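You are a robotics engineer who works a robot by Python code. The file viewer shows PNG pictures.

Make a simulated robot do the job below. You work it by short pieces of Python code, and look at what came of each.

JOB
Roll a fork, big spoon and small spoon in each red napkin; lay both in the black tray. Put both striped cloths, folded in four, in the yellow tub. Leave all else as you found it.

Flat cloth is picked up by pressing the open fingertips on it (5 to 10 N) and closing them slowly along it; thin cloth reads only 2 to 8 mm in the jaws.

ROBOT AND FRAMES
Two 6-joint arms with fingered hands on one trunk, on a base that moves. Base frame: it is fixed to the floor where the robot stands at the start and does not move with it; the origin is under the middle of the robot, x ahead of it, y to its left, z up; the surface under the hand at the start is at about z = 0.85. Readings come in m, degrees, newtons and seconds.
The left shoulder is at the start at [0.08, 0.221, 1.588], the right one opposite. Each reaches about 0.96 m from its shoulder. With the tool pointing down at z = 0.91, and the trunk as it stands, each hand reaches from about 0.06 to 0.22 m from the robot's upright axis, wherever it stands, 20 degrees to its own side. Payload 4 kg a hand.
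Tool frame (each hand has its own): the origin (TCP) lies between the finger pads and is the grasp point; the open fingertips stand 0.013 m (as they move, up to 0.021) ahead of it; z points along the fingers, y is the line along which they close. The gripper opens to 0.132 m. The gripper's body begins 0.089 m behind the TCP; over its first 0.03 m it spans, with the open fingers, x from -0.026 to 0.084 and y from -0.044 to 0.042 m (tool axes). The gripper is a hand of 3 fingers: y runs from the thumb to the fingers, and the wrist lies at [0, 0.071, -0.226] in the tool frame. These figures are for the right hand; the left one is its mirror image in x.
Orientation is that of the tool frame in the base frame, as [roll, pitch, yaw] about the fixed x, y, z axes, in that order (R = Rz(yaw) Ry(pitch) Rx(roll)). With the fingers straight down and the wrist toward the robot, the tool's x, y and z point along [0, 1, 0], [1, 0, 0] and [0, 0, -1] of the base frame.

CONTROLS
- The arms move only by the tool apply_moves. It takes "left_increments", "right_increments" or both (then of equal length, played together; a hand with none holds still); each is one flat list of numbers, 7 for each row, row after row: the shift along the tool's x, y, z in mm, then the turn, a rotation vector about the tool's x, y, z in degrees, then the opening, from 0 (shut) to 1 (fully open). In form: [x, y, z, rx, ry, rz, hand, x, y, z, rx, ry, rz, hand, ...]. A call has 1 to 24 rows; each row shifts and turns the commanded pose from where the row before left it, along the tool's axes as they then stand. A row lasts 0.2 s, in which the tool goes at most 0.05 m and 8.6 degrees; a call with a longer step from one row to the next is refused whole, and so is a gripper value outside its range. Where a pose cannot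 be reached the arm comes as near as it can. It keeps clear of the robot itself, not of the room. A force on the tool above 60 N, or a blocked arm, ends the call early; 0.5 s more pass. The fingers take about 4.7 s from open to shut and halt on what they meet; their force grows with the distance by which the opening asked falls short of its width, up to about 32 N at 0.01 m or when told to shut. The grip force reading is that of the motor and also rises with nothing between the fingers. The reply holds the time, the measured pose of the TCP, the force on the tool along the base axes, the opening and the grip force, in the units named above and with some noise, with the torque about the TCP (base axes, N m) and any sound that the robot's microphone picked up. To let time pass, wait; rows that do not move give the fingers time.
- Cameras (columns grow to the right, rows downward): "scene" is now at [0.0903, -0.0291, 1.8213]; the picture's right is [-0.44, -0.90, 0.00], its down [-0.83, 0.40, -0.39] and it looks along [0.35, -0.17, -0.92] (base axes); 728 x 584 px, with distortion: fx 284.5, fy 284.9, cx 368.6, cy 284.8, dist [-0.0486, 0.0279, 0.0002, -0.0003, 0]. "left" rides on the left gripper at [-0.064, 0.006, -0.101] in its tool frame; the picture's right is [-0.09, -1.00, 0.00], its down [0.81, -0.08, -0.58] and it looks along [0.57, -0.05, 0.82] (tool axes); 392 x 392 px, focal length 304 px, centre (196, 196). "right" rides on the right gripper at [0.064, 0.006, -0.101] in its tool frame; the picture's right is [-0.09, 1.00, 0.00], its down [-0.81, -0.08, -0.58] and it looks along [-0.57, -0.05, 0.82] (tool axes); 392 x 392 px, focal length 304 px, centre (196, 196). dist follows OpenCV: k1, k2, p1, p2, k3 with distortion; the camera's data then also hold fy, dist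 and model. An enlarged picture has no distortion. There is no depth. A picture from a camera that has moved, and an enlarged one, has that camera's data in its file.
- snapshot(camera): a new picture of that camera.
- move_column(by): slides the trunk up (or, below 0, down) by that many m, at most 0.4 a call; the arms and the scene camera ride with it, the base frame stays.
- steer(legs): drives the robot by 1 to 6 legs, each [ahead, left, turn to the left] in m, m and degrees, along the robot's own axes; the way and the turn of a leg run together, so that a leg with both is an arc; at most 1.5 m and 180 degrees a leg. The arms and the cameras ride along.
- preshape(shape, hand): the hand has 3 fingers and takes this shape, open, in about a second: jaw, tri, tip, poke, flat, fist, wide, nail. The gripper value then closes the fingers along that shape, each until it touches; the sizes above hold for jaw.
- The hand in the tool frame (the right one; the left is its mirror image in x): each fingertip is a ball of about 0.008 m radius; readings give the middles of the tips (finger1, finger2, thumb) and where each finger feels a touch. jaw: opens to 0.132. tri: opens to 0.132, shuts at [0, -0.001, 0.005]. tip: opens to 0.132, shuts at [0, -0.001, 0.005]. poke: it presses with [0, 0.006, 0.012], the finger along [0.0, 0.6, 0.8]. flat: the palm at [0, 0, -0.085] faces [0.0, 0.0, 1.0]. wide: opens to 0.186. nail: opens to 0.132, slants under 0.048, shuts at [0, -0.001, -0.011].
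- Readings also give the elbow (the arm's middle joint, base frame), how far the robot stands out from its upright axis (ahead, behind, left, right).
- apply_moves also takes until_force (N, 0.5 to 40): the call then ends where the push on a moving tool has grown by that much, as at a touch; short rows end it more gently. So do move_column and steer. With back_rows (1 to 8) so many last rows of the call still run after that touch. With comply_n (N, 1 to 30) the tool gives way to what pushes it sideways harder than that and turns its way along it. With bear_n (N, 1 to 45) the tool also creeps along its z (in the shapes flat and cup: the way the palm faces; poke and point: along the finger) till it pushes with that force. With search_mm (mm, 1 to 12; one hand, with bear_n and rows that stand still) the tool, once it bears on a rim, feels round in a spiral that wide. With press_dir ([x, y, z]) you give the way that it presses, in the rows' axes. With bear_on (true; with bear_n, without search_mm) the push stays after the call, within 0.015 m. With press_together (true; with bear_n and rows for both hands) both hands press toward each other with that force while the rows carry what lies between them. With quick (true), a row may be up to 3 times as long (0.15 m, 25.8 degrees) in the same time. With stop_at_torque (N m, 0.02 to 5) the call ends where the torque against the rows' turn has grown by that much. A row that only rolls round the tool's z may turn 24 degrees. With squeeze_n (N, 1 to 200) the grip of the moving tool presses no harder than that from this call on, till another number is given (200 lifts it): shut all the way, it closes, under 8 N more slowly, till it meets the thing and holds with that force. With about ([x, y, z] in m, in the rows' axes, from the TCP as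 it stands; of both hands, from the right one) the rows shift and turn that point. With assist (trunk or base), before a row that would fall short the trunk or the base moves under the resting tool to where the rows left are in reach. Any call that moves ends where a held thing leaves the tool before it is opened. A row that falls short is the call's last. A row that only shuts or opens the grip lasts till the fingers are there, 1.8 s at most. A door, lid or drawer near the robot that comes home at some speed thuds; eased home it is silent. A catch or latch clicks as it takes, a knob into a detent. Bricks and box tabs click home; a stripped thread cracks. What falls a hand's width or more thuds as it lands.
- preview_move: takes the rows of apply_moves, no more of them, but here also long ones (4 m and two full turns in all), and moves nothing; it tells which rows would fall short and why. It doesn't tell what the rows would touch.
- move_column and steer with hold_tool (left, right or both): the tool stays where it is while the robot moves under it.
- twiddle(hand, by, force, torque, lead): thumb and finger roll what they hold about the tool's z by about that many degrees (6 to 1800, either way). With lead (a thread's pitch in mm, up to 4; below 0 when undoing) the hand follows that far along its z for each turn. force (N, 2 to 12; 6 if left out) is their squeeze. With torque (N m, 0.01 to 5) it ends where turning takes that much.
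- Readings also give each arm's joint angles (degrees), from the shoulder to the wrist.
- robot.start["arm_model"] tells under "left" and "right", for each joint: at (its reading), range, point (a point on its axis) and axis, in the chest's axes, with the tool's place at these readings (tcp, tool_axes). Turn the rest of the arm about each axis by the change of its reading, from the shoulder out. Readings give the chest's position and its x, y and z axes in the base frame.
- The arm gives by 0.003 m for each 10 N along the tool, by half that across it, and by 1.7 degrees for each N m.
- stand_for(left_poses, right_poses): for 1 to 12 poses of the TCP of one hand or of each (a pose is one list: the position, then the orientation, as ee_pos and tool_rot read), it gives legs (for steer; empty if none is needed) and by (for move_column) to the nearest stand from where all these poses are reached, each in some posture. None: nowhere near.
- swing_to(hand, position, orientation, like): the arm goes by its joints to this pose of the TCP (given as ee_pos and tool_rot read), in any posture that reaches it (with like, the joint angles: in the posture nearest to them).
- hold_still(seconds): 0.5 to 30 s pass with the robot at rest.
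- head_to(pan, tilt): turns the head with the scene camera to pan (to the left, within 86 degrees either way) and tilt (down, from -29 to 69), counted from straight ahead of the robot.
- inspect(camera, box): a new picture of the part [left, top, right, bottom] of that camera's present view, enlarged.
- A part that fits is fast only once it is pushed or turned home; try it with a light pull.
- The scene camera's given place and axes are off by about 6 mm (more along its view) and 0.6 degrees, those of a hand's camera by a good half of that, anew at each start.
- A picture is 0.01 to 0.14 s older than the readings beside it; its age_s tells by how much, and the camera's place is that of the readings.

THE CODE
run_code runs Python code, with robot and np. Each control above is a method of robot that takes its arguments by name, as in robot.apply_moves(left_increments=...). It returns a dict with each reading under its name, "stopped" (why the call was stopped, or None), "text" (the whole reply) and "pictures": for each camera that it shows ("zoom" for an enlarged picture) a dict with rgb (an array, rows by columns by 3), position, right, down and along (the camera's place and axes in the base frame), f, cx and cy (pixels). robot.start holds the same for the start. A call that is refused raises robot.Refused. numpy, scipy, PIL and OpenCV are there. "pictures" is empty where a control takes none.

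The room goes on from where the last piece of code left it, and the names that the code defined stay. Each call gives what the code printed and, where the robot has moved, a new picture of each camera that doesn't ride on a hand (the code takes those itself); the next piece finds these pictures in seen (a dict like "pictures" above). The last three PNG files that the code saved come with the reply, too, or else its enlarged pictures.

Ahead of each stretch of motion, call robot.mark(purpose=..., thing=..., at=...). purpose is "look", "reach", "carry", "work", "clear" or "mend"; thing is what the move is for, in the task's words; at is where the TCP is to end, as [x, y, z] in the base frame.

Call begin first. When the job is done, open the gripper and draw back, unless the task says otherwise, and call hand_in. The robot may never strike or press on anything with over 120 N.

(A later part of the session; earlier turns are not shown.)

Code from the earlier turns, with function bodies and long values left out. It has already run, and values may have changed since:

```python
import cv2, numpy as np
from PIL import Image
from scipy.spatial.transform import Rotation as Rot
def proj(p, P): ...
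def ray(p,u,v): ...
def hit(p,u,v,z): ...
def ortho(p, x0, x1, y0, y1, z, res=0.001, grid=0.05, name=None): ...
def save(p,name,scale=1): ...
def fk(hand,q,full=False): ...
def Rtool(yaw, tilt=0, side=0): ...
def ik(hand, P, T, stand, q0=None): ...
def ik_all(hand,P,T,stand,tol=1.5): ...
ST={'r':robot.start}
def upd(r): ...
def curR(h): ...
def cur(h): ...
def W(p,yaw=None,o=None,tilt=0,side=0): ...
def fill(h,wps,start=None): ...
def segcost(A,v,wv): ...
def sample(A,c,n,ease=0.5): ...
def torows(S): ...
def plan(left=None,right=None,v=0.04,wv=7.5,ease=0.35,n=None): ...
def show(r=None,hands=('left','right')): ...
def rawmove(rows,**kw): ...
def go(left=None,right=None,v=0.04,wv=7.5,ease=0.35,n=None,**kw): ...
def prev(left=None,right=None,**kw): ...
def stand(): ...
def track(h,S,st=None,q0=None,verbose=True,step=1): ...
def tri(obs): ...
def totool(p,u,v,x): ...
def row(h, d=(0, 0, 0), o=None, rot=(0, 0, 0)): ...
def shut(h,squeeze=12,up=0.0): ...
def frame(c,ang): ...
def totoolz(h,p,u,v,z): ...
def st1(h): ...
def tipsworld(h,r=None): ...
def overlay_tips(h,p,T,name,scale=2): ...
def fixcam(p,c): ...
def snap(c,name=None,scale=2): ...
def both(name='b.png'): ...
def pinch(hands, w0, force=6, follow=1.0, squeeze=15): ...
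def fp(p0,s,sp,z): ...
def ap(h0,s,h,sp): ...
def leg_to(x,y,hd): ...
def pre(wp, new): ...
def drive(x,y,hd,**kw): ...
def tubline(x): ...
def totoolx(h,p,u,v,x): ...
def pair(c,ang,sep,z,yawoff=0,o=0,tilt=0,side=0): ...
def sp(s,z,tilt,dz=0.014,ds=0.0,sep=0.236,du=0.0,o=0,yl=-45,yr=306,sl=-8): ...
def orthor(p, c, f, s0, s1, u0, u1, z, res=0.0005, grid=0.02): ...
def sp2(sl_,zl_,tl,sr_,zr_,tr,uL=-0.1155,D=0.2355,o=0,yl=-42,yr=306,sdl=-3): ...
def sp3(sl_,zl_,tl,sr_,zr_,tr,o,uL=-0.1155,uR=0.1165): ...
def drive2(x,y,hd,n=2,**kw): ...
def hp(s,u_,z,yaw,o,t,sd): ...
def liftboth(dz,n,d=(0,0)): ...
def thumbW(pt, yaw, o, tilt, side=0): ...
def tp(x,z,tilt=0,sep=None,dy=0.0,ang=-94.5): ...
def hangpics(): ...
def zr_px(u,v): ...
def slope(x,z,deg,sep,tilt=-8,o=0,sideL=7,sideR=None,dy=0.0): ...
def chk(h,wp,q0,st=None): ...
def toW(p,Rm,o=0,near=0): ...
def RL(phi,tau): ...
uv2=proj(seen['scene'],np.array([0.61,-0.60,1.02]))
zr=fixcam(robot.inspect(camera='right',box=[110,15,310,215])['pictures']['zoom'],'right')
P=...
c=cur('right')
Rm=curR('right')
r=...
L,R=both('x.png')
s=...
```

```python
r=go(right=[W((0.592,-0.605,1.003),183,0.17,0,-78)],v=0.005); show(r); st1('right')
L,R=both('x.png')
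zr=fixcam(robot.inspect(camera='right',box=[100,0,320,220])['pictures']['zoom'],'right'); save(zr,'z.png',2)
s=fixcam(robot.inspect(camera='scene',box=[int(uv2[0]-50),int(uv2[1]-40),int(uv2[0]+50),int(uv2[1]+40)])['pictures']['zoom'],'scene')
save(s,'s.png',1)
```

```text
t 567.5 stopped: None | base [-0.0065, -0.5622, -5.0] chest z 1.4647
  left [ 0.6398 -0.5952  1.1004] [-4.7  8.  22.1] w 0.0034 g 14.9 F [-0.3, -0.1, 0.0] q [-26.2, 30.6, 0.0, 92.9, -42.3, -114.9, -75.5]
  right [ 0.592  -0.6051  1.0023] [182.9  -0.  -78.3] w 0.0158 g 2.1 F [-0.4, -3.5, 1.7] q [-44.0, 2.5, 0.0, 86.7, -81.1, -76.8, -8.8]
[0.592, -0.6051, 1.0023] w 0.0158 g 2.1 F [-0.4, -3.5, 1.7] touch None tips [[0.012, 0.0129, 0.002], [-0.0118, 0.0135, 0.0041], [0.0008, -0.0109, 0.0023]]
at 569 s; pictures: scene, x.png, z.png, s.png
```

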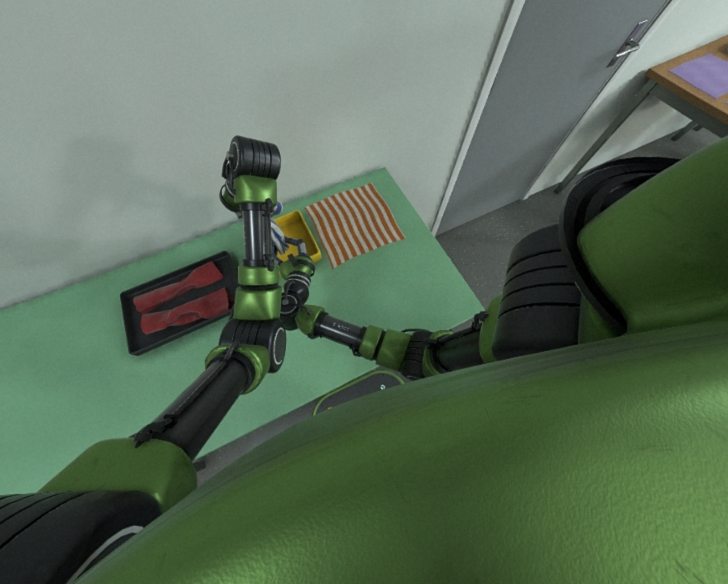

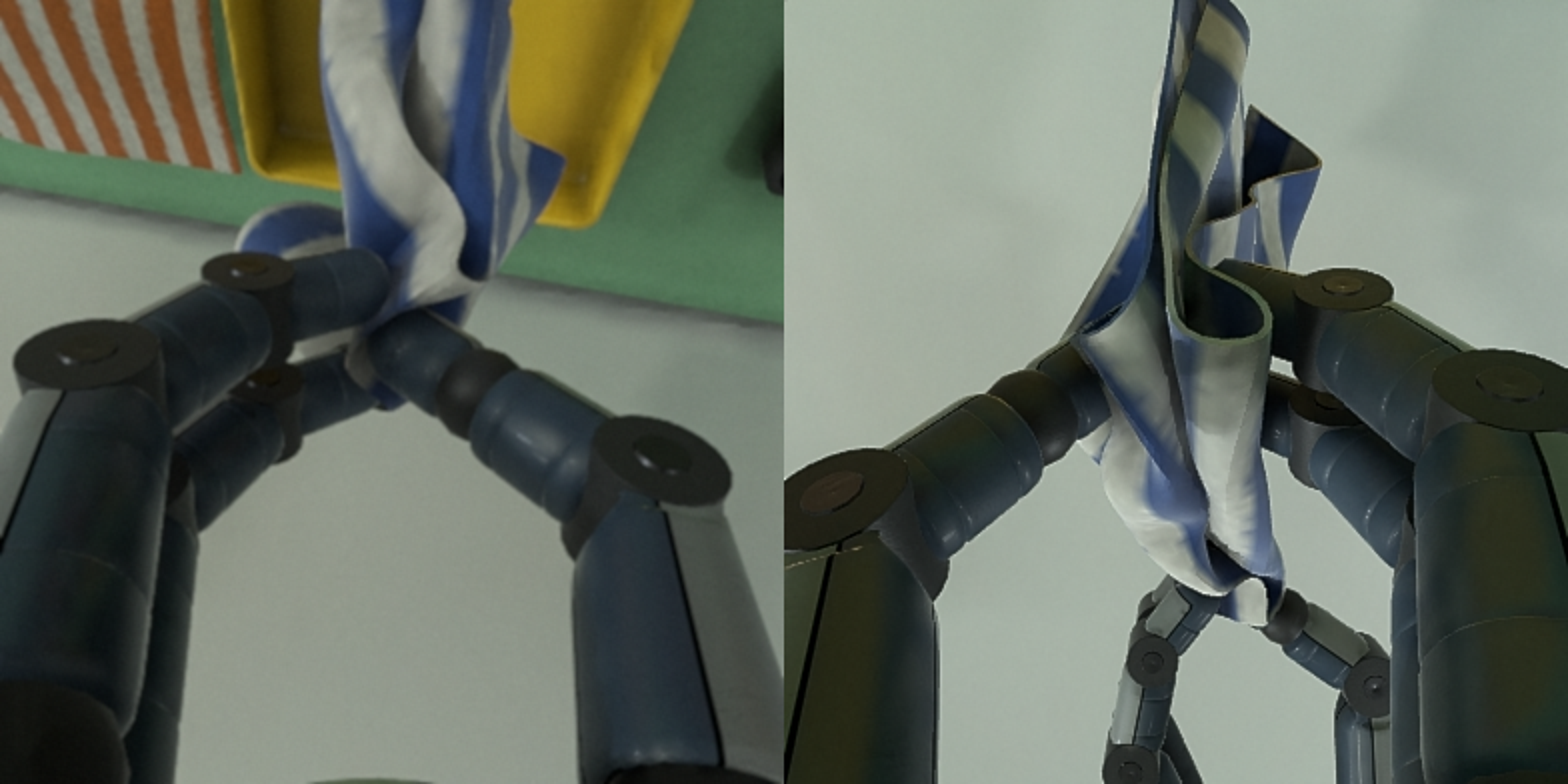

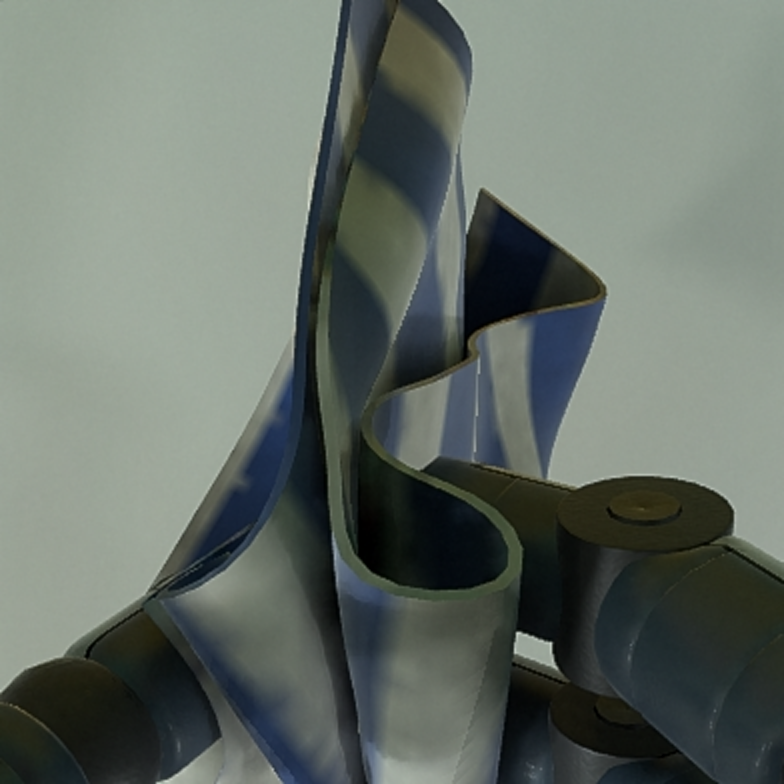

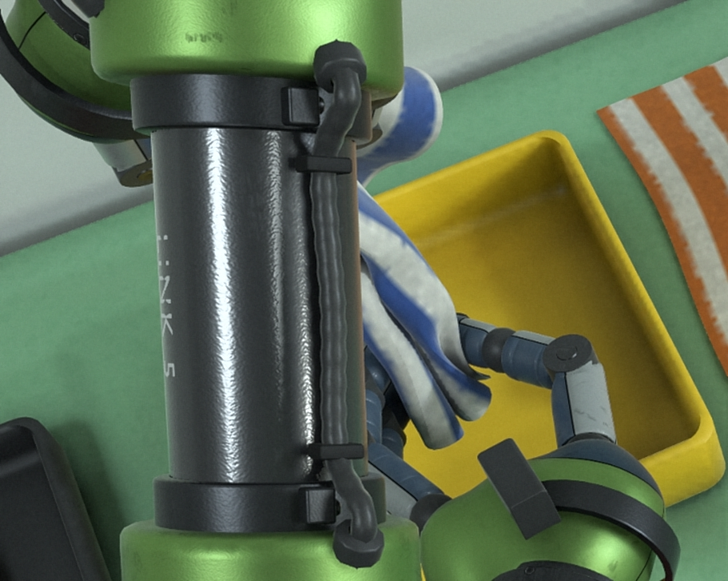

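```python
r=shut('right',squeeze=15)
cl=cur('left'); cr=cur('right'); print(np.linalg.norm(cl[:3]-cr[:3]))
def tq(x,z,sep=0.108,dy=0.0,dxl=0.0):
    u_=np.array([np.cos(np.radians(-94.5)),np.sin(np.radians(-94.5))]); c=np.array([x,tubline(x)+dy])
    return np.r_[c-u_*sep/2+[dxl,0],z],np.r_[c+u_*sep/2,z]
pl,pr=tq(0.665,1.065,0.104,dxl=0.012)
Lw=[W((0.65,-0.578,1.09),-8,0,20,21),W((0.665,-0.567,1.078),-12,0,32,20),W(pl,-15,0,42,18)]
Rw=[toW((0.615,-0.625,1.008),Rot.from_rotvec([np.radians(-28),0,0]).as_matrix()@Rtool(185,0,-72),0,200),
    toW((0.64,-0.65,1.028),Rot.from_rotvec([np.radians(-55),0,0]).as_matrix()@Rtool(195,0,-58),0,230),
    W(pr,262,0,-42,-12)]
for w in Rw: print(np.round(w,2))
Ss,rows=plan(Lw,Rw,0.02,6,0.35,None)
print(np.round(np.linalg.norm(Ss['left'][:,:3]-Ss['right'][:,:3],axis=1),3))
for h in Ss:
    e,Q=track(h,Ss[h],verbose=False); print(h,e,len(Q)); print(np.round(Q[::4]))
L,R=both('x.png')
```

```text
right w 0.0099 g 14.9 F [-0.9, -3.4, 2.1] touch None tips [[0.0125, 0.0091, 0.0026], [-0.0124, 0.0078, 0.0036], [-0.0002, -0.0069, 0.0013]]
0.1094499428962849
[  0.62  -0.62   1.01 185.66 -27.88 -69.35   0.  ]
[  0.64  -0.65   1.03 205.04 -52.3  -37.71   0.  ]
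[  0.66  -0.66   1.06 262.   -42.   -12.     0.  ]
[0.109 0.108 0.107 0.105 0.104 0.103 0.101 0.101 0.1   0.099 0.1   0.1   0.1   0.1   0.101 0.101 0.102 0.103 0.104 0.105 0.105 0.105 0.106 0.106]
left 2.095081292018198e-11 24
[[ -26.   31.    0.   91.  -42. -114.  -75.]
 [ -22.   30.    0.   94.  -34. -113.  -75.]
 [ -17.   29.    0.   94.  -23. -110.  -76.]
 [ -11.   29.    0.   92.  -11. -105.  -78.]
 [  -8.   30.    0.   88.   -3. -103.  -80.]
 [  -6.   31.    0.   85.    0. -101.  -81.]]
right 3.168178819325416e-11 24
[[ -43.    3.    0.   86.  -81.  -76.   -9.]
 [ -42.    4.    0.   83.  -89.  -75.  -19.]
 [ -40.    7.    0.   81.  -96.  -74.  -38.]
 [ -38.   11.    0.   81.  -97.  -70.  -68.]
 [ -33.    9.    0.   91.  -87.  -54.  -86.]
 [ -26.    6.    0.  100.  -62.  -36. -112.]]
at 574 s; pictures: scene, x.png
```

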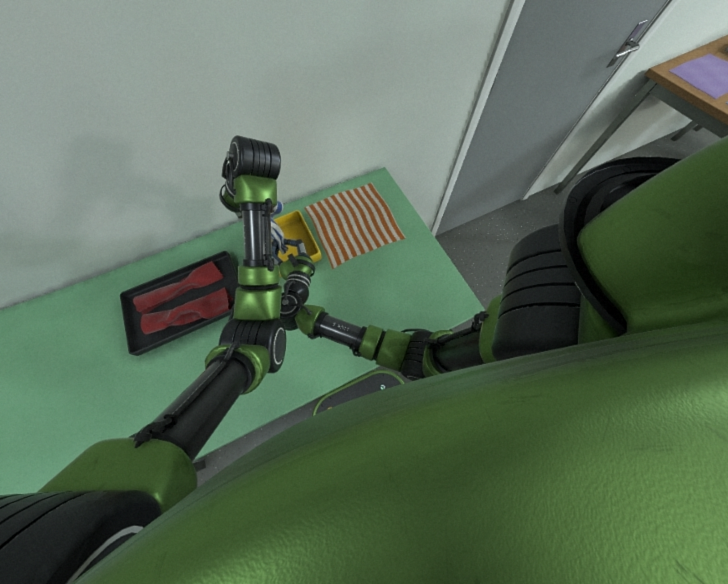

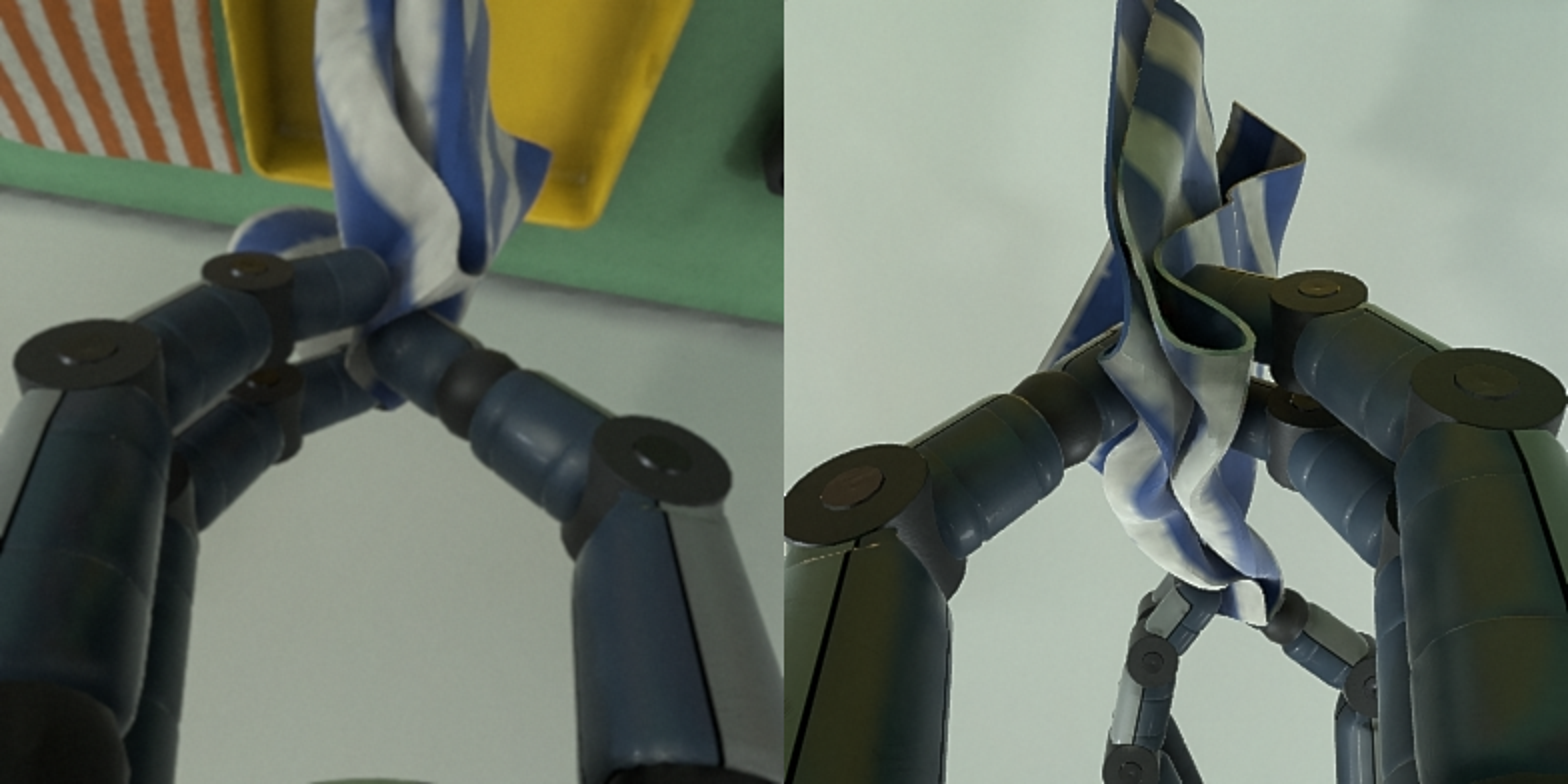

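```python
robot.mark(purpose='mend',thing='blue striped cloth: hang from the doubled crease',at=list(pr))
r=rawmove(rows); show(r)
robot.hold_still(seconds=0.6)
L,R=both('x.png')
uv2=proj(seen['scene'],np.array([0.68,-0.61,1.0]))
s=fixcam(robot.inspect(camera='scene',box=[int(uv2[0]-50),int(uv2[1]-40),int(uv2[0]+50),int(uv2[1]+40)])['pictures']['zoom'],'scene')
save(s,'s.png',1)
```

```text
t 579.8 stopped: None | base [-0.0065, -0.5621, -5.0] chest z 1.4647
  left [ 0.681  -0.5598  1.0652] [-14.5  41.9  18. ] w 0.0031 g 14.6 F [0.6, 0.1, 0.6] q [-5.6, 30.3, 0.0, 85.4, 1.4, -101.9, -81.8]
  right [ 0.6608 -0.6628  1.065 ] [262.  -41.9 -12.1] w 0.0077 g 14.8 F [-1.2, -1.4, 0.1] q [-20.8, 6.2, 0.0, 104.9, -28.3, -31.6, -144.4]
at 581 s; pictures: scene, x.png, s.png
```

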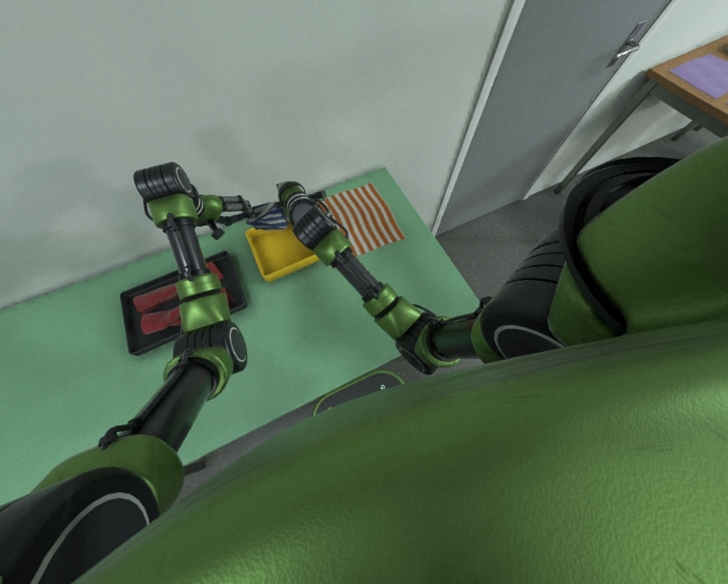

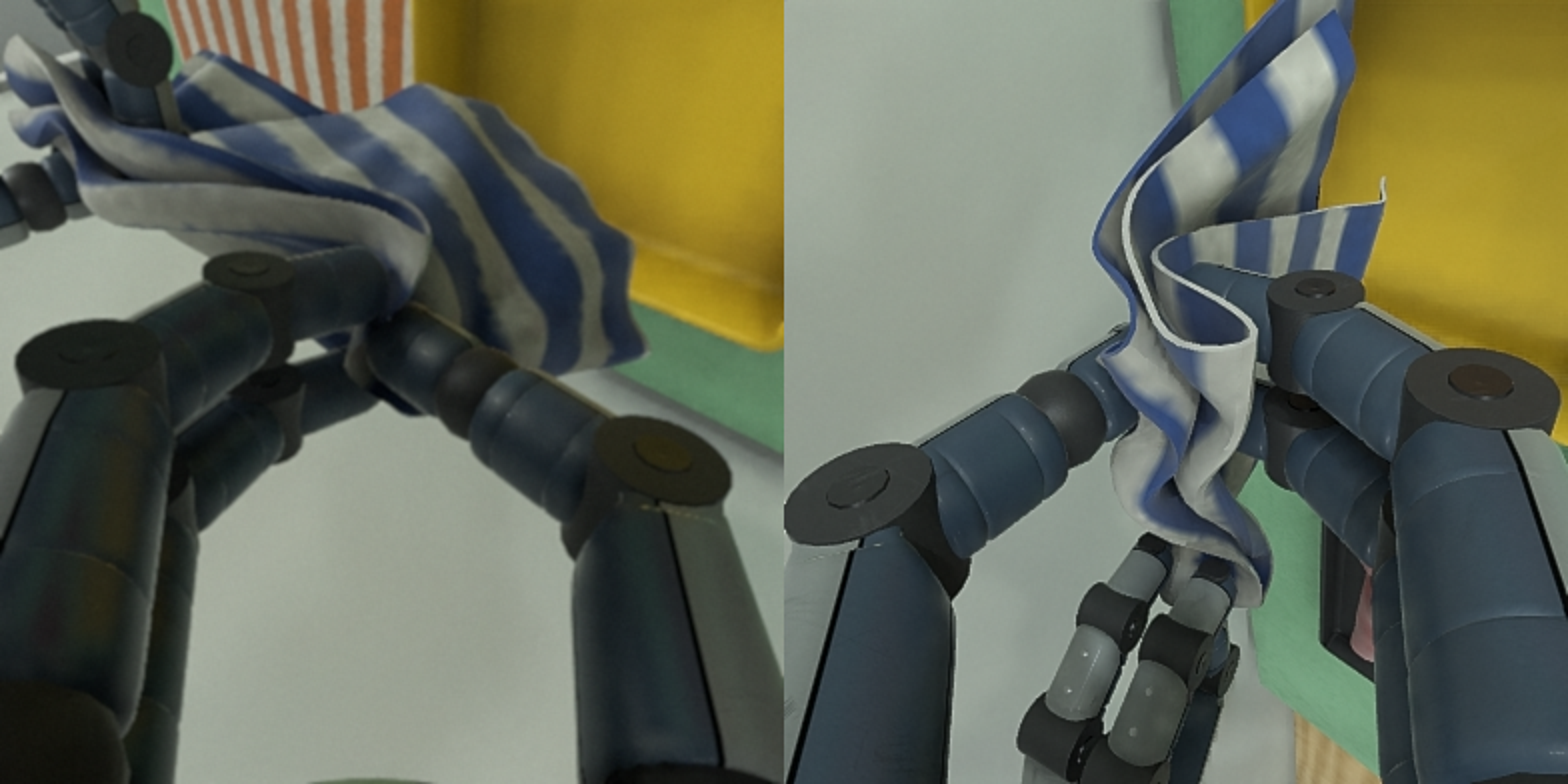

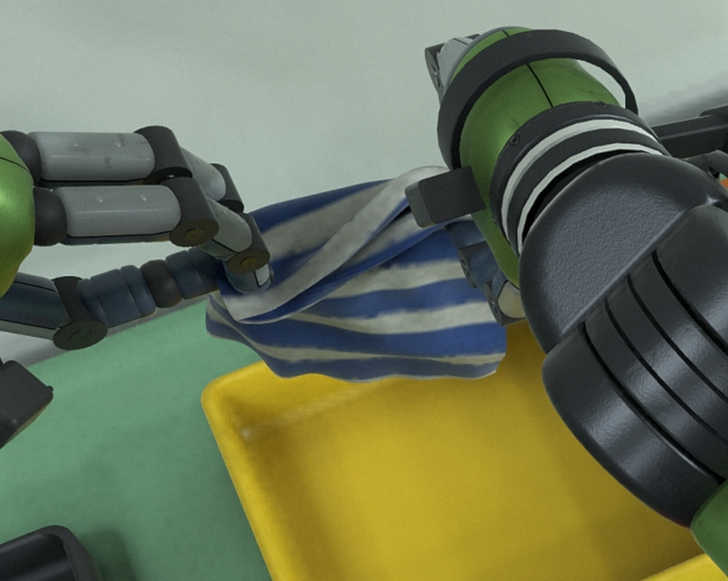

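```python
zl=fixcam(robot.inspect(camera='left',box=[150,10,350,210])['pictures']['zoom'],'left')
zr=fixcam(robot.inspect(camera='right',box=[140,0,320,180])['pictures']['zoom'],'right')
Image.fromarray(np.hstack([zl['rgb'],zr['rgb']])).resize((1568,784),Image.BICUBIC).save('z.png')
print('A',tri([(L,420/2,85/2),(R,(1385-784)/2,180/2)]))
print('L3',tri([(L,205/2,52/2),(R,(1338-784)/2,10/2)]))
print('A scene',proj(s,tri([(L,420/2,85/2),(R,(1385-784)/2,180/2)])[0]))
print('ridge end',tri([(L,648/2,355/2),(s,207,330)]),tri([(L,633/2,240/2),(s,280,376)]))
```

```text
A (array([ 0.6746, -0.6489,  0.9538]), [array([ 0.3, -1.3]), array([-1.4,  0. ])])
L3 (array([ 0.6592, -0.7077,  1.0024]), [array([-0.2,  1.1]), array([ 1.9, -0.1])])
A scene [491.5628 332.4662]
ridge end (array([ 0.7359, -0.5426,  0.9653]), [array([ 3.7, -6.2]), array([-4.8, -9.9])]) (array([ 0.7093, -0.561 ,  0.9489]), [array([ 4.1, -4.4]), array([-1.3, -8.2])])
at 581 s; pictures: z.png
```

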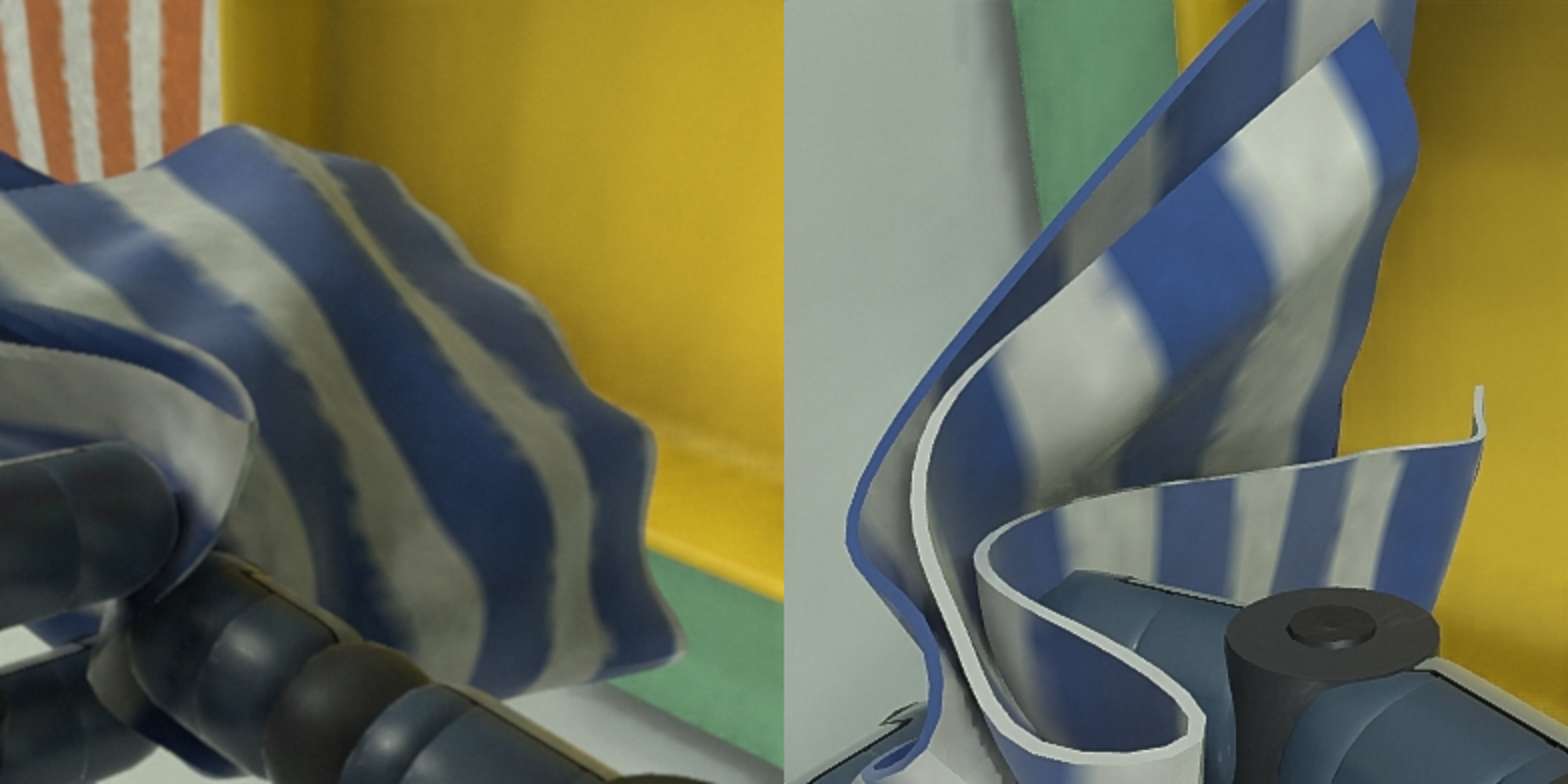

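```python
R0=R
pl,pr=tq(0.68,1.075,0.112,dxl=0.006)
robot.mark(purpose='mend',thing='blue striped cloth: draw the crease taut',at=list(pr))
r=go([W(pl,-15,0,42,18)],[W(pr,262,0,-12,-6)],v=0.01,wv=7); show(r)
robot.hold_still(seconds=0.6)
L,R=both('x.png')
s=fixcam(robot.inspect(camera='scene',box=[int(uv2[0]-45),int(uv2[1]-40),int(uv2[0]+45),int(uv2[1]+32)])['pictures']['zoom'],'scene')
save(s,'s.png',1.3)
```

```text
t 582.1 stopped: None | base [-0.0065, -0.5622, -5.0] chest z 1.4647
  left [ 0.6907 -0.5568  1.0751] [-15.  42.  18.] w 0.0031 g 15.4 F [0.5, -2.1, 0.4] q [-5.1, 32.2, 0.0, 83.9, 1.8, -102.4, -82.7]
  right [ 0.6758 -0.6684  1.0756] [262.1 -11.9  -5.9] w 0.0074 g 15.4 F [-1.2, 1.4, -0.7] q [-18.4, 25.5, 0.0, 94.8, -13.3, -69.5, -158.2]
at 583 s; pictures: scene, x.png, s.png
```

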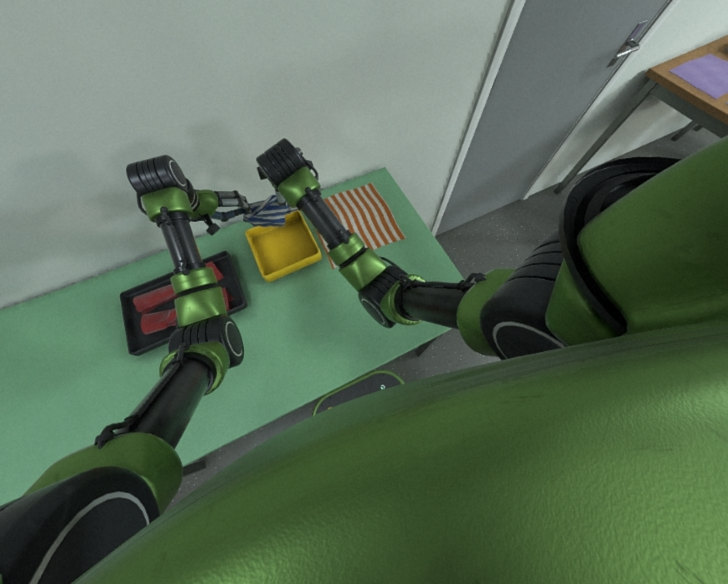

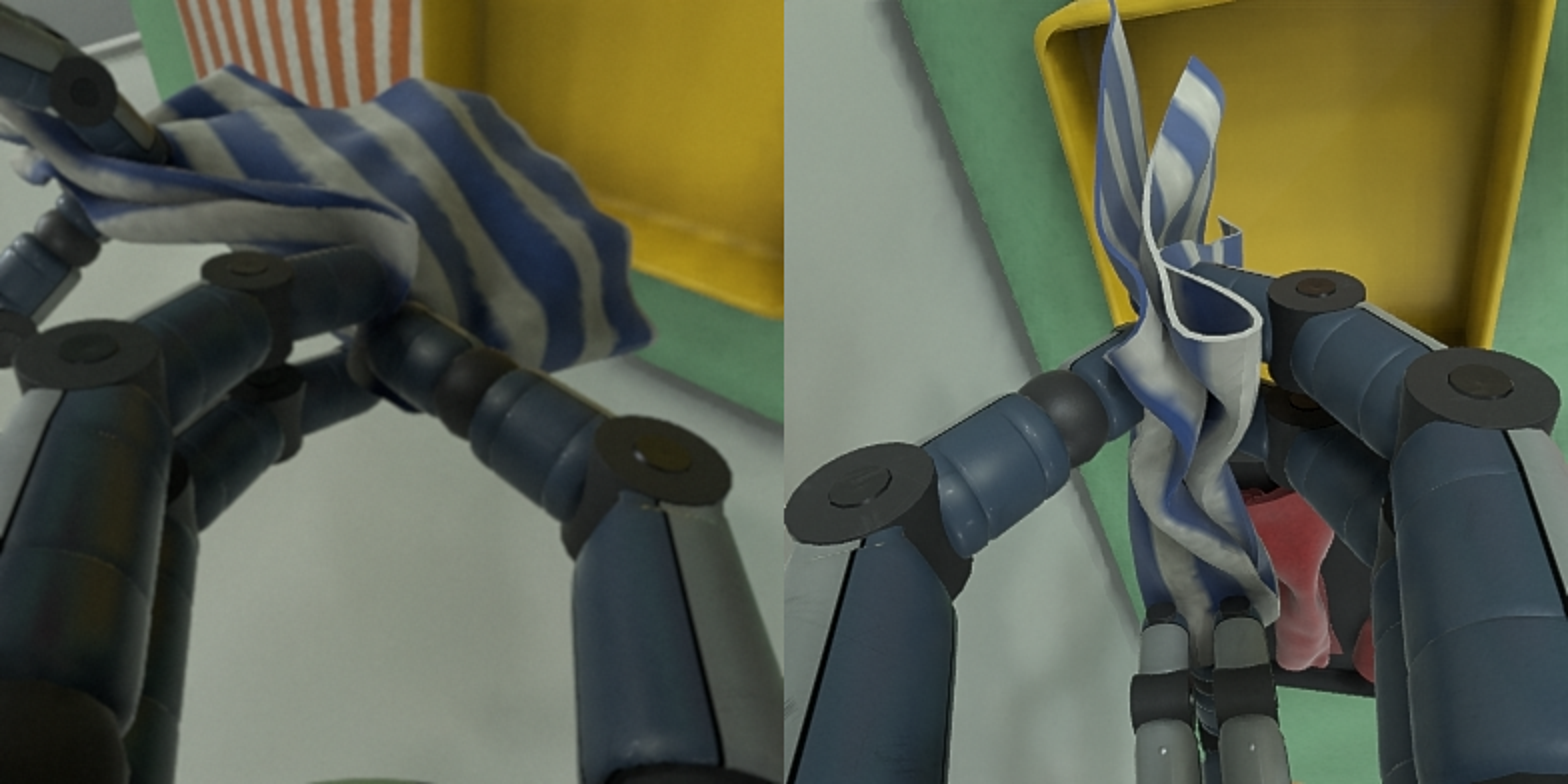

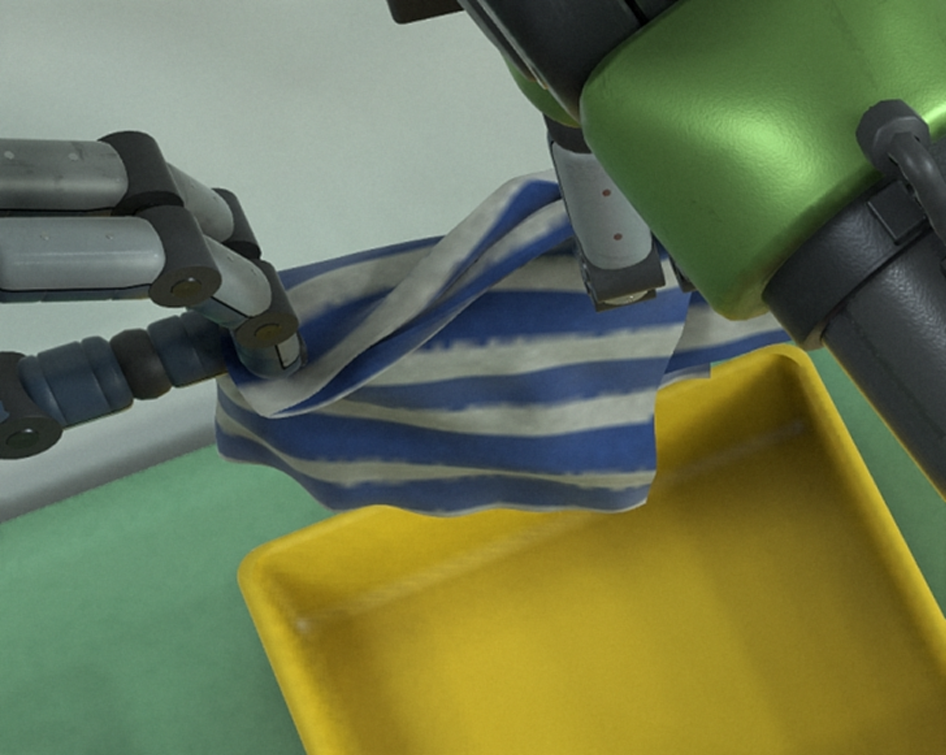

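```python
zl=fixcam(robot.inspect(camera='left',box=[225,35,345,155])['pictures']['zoom'],'left')
zr=fixcam(robot.inspect(camera='right',box=[150,20,270,140])['pictures']['zoom'],'right')
Image.fromarray(np.hstack([zl['rgb'],zr['rgb']])).resize((1568,784),Image.BICUBIC).save('z.png')
s3=fixcam(robot.inspect(camera='scene',box=[int(uv2[0]-30),int(uv2[1]-20),int(uv2[0]+30),int(uv2[1]+28)])['pictures']['zoom'],'scene')
save(s3,'s.png',1.5)
print('A',tri([(R,(1220-784)/2,218/2),(s,648/1.3,503/1.3)]))
print('L3 corner',tri([(R,(1194-784)/2,57/2),(L,230/2,66/2)]))
print('?',tri([(R,(1194-784)/2,57/2),(s,710/1.3,377/1.3)]))
```

```text
A (array([ 0.688, -0.64 ,  0.936]), [array([ 4.1, -6.8]), array([-14.8,  -6.2])])
L3 corner (array([ 0.6753, -0.7071,  1.0022]), [array([ 1.4, -0.5]), array([0.2, 1.1])])
? (array([ 0.6914, -0.688 ,  0.9572]), [array([-4.7, 19.1]), array([29.3,  2.6])])
at 583 s; pictures: z.png, s.png
```

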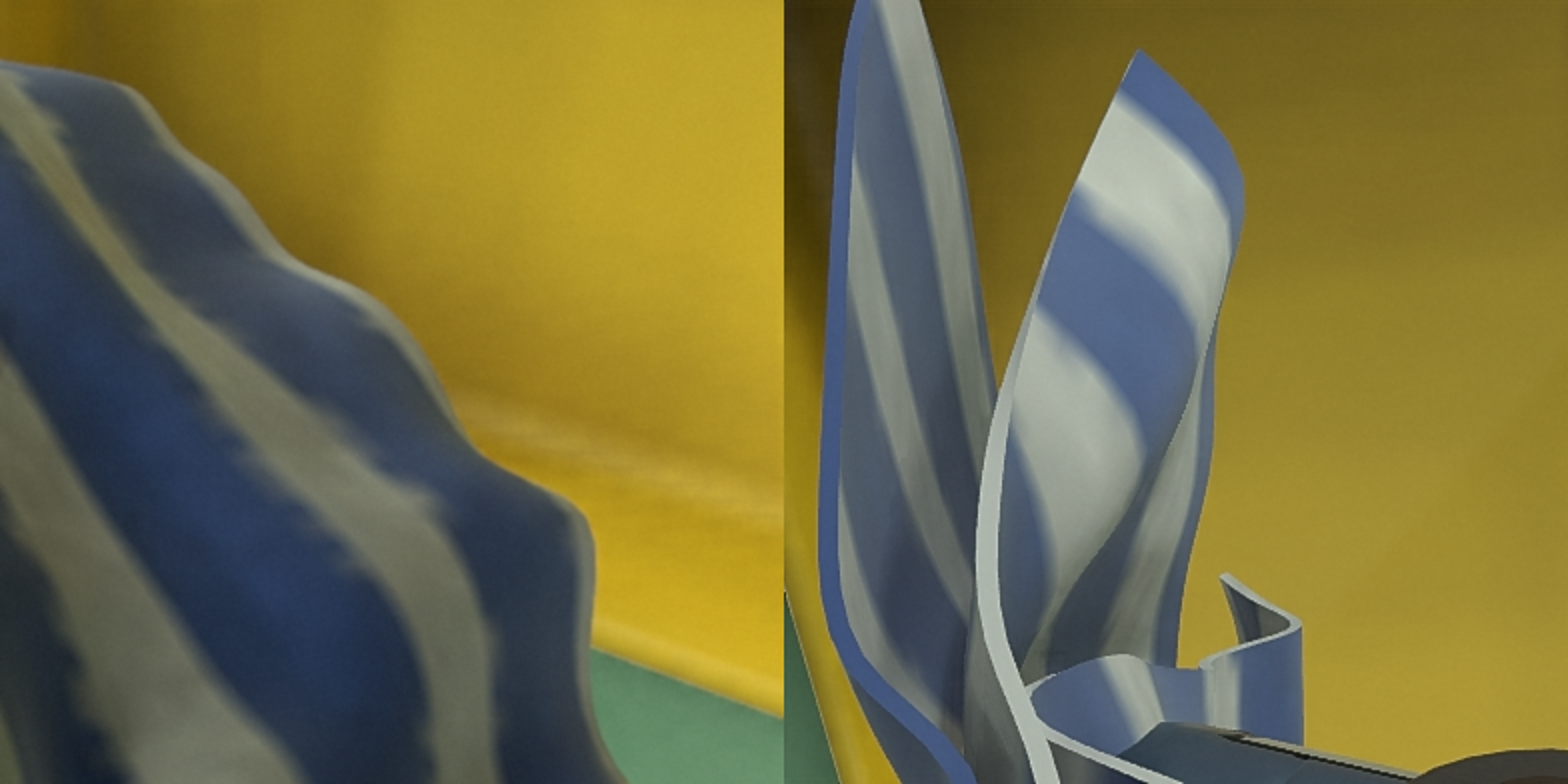

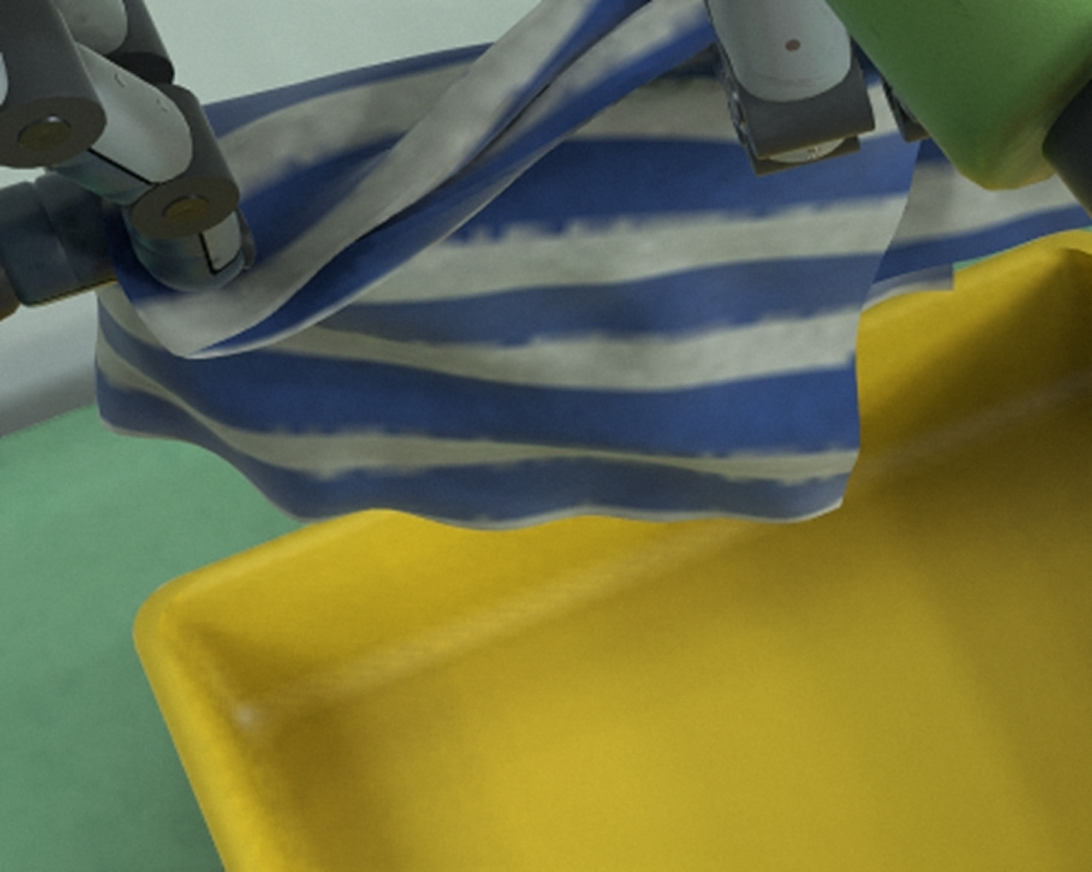

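```python
Lw=[W((0.685,-0.55,1.085),-17,0,38,18),W((0.63,-0.52,1.115),-45,0,15,20),W((0.55,-0.50,1.135),-75,0,-6,20),W((0.50,-0.50,1.14),-94.5,0,-15,20)]
Rw=[W((0.672,-0.675,1.095),262,0.30,-12,-8),W((0.63,-0.72,1.10),262,0.42,-12,-25),W((0.57,-0.71,1.05),262,0.45,-8,-50),W((0.535,-0.66,1.02),262,0.45,-5,-68)]
r=rawmove({'right':np.array([row('right',o=0.15),row('right',(0,0,0.006),o=0.25)])}) if False else None
Ss,rows=plan(Lw,Rw,0.03,7,0.5,None)
es=[]
for h in Ss:
    e,Q=track(h,Ss[h],verbose=False); es.append(e); print(h,e,len(Q),np.round(Q[-1]))
if max(es)<3:
    robot.mark(purpose='mend',thing='blue striped cloth: let the creases go, reach for a corner',at=[0.535,-0.66,1.02])
    r=rawmove({'right':np.array([row('right',o=0.22)])})
    Ss,rows=plan(Lw,Rw,0.03,7,0.5,None)
    r=rawmove(rows); show(r)
    robot.hold_still(seconds=0.8)
    L,R=both('x.png')
    uv2=proj(seen['scene'],np.array([0.52,-0.55,1.05]))
    s=fixcam(robot.inspect(camera='scene',box=[int(uv2[0]-60),int(uv2[1]-48),int(uv2[0]+60),int(uv2[1]+48)])['pictures']['zoom'],'scene')
    save(s,'s.png',1)
```

```text
left 1.6604878937944408e-11 19 [  -7.    1.    0.  138.    9.  -82. -164.]
right 8.974361212239392 19 [   4.   -1.    0.  100.   62.  -53. -172.]
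at 583 s; pictures: none, as the robot has not moved
```

```python
Rw=[W((0.672,-0.675,1.095),261,0.30,-12,-8),W((0.63,-0.72,1.10),257,0.42,-12,-25),W((0.57,-0.71,1.05),255,0.45,-8,-50),W((0.535,-0.66,1.02),255,0.45,-5,-68)]
Ss,rows=plan(Lw,Rw,0.03,7,0.5,None)
es=[]
for h in Ss:
    e,Q=track(h,Ss[h],verbose=False); es.append(e); print(h,e,len(Q),np.round(Q[-1]))
if max(es)<3:
    robot.mark(purpose='mend',thing='blue striped cloth: let the creases go, reach for a corner',at=[0.535,-0.66,1.02])
    r=rawmove({'right':np.array([row('right',o=0.22)])})
    Ss,rows=plan(Lw,Rw,0.03,7,0.5,None)
    r=rawmove(rows); show(r)
    robot.hold_still(seconds=0.8)
    L,R=both('x.png')
    uv2=proj(seen['scene'],np.array([0.52,-0.55,1.05]))
    s=fixcam(robot.inspect(camera='scene',box=[int(uv2[0]-60),int(uv2[1]-48),int(uv2[0]+60),int(uv2[1]+48)])['pictures']['zoom'],'scene')
    save(s,'s.png',1)
```

```text
left 1.6604878937944408e-11 19 [  -7.    1.    0.  138.    9.  -82. -164.]
right 0.2569373661566496 19 [   3.   -4.    0.  102.   62.  -45. -172.]
t 588.2 stopped: None | base [-0.0065, -0.5622, -5.0] chest z 1.4647
  left [ 0.4995 -0.5003  1.1406] [-94.5 -15.   20.1] w 0.0031 g 14.7 F [0.8, 0.3, -0.1] q [-6.7, 0.6, 0.0, 139.3, 9.4, -82.4, -164.2]
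  right [ 0.5351 -0.6602  1.0195] [254.7  -5.1 -68.1] w 0.058 g 0.0 F [-2.2, -2.4, 0.1] q [2.8, -5.1, 0.0, 103.1, 61.9, -44.3, -172.2]
at 590 s; pictures: scene, x.png, s.png
```

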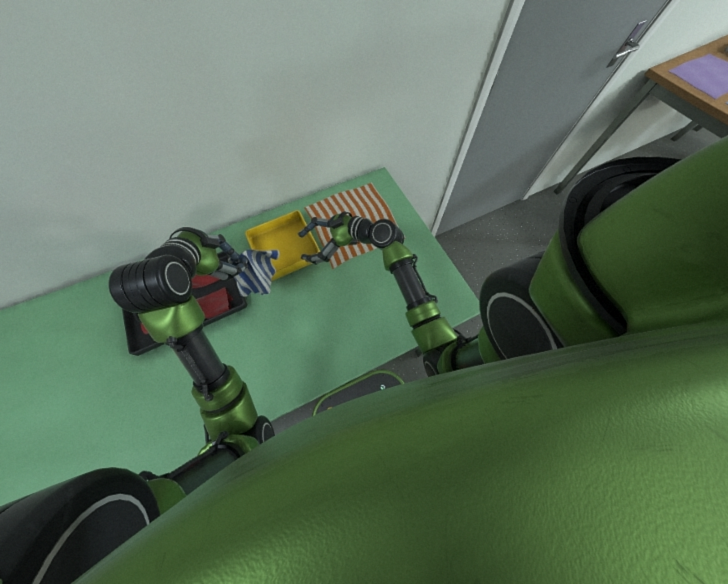

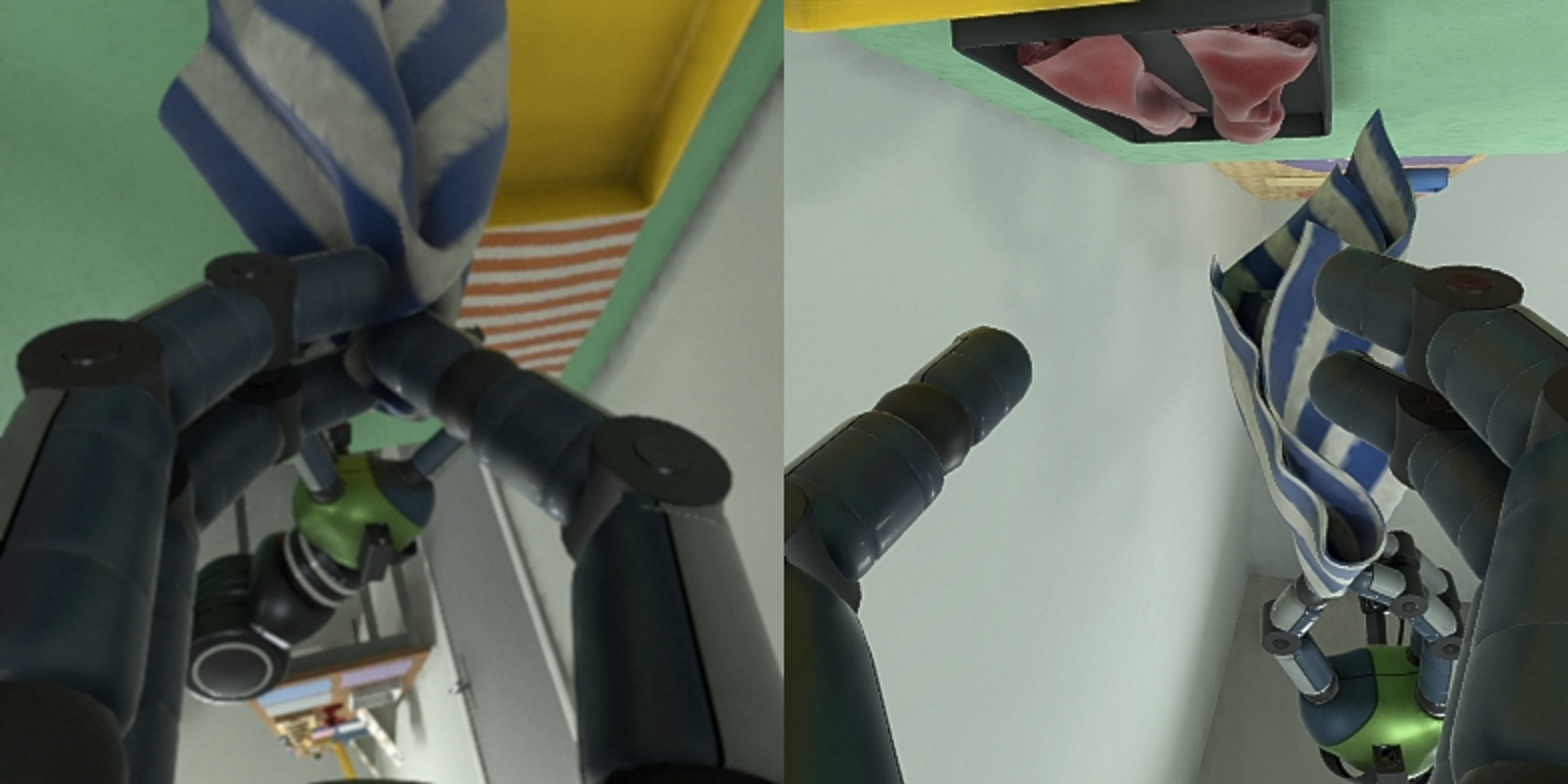

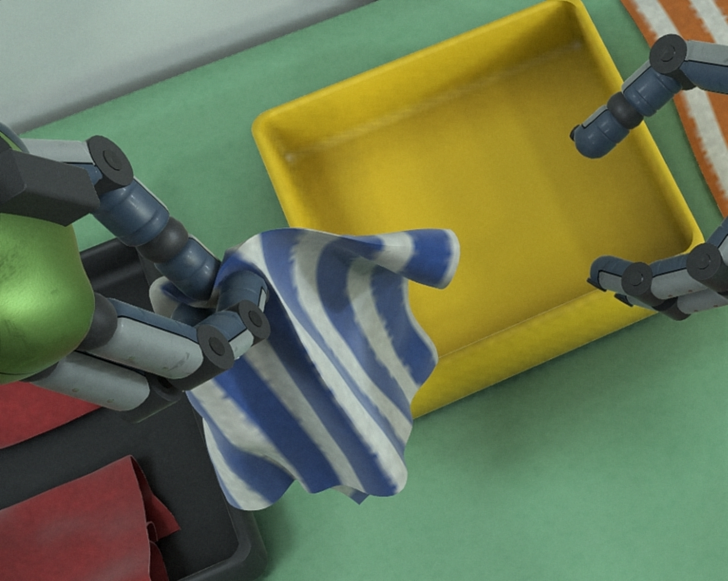

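```python
zr=fixcam(robot.inspect(camera='right',box=[190,45,350,205])['pictures']['zoom'],'right')
zr2=fixcam(robot.inspect(camera='right',box=[190,150,350,310])['pictures']['zoom'],'right')
Image.fromarray(np.hstack([zr['rgb'],zr2['rgb']])).resize((1568,784),Image.BICUBIC).save('z.png')
s3=fixcam(robot.inspect(camera='scene',box=[int(uv2[0]-40),int(uv2[1]-18),int(uv2[0]+30),int(uv2[1]+38)])['pictures']['zoom'],'scene')
save(s3,'s.png',1.4)
print('ridge end',tri([(R,(1345-784)/2,570/2),(s,457,245)]))
print('lowest',tri([(R,(1380-784)/2,110/2),(s,360,502)]))
```

```text
ridge end (array([ 0.4974, -0.5929,  1.0921]), [array([ 3.6, -2.1]), array([-1.3, -6.2])])
lowest (array([ 0.4958, -0.4916,  0.9398]), [array([ 4.7, -2.9]), array([-5., -7.])])
at 590 s; pictures: z.png, s.png
```

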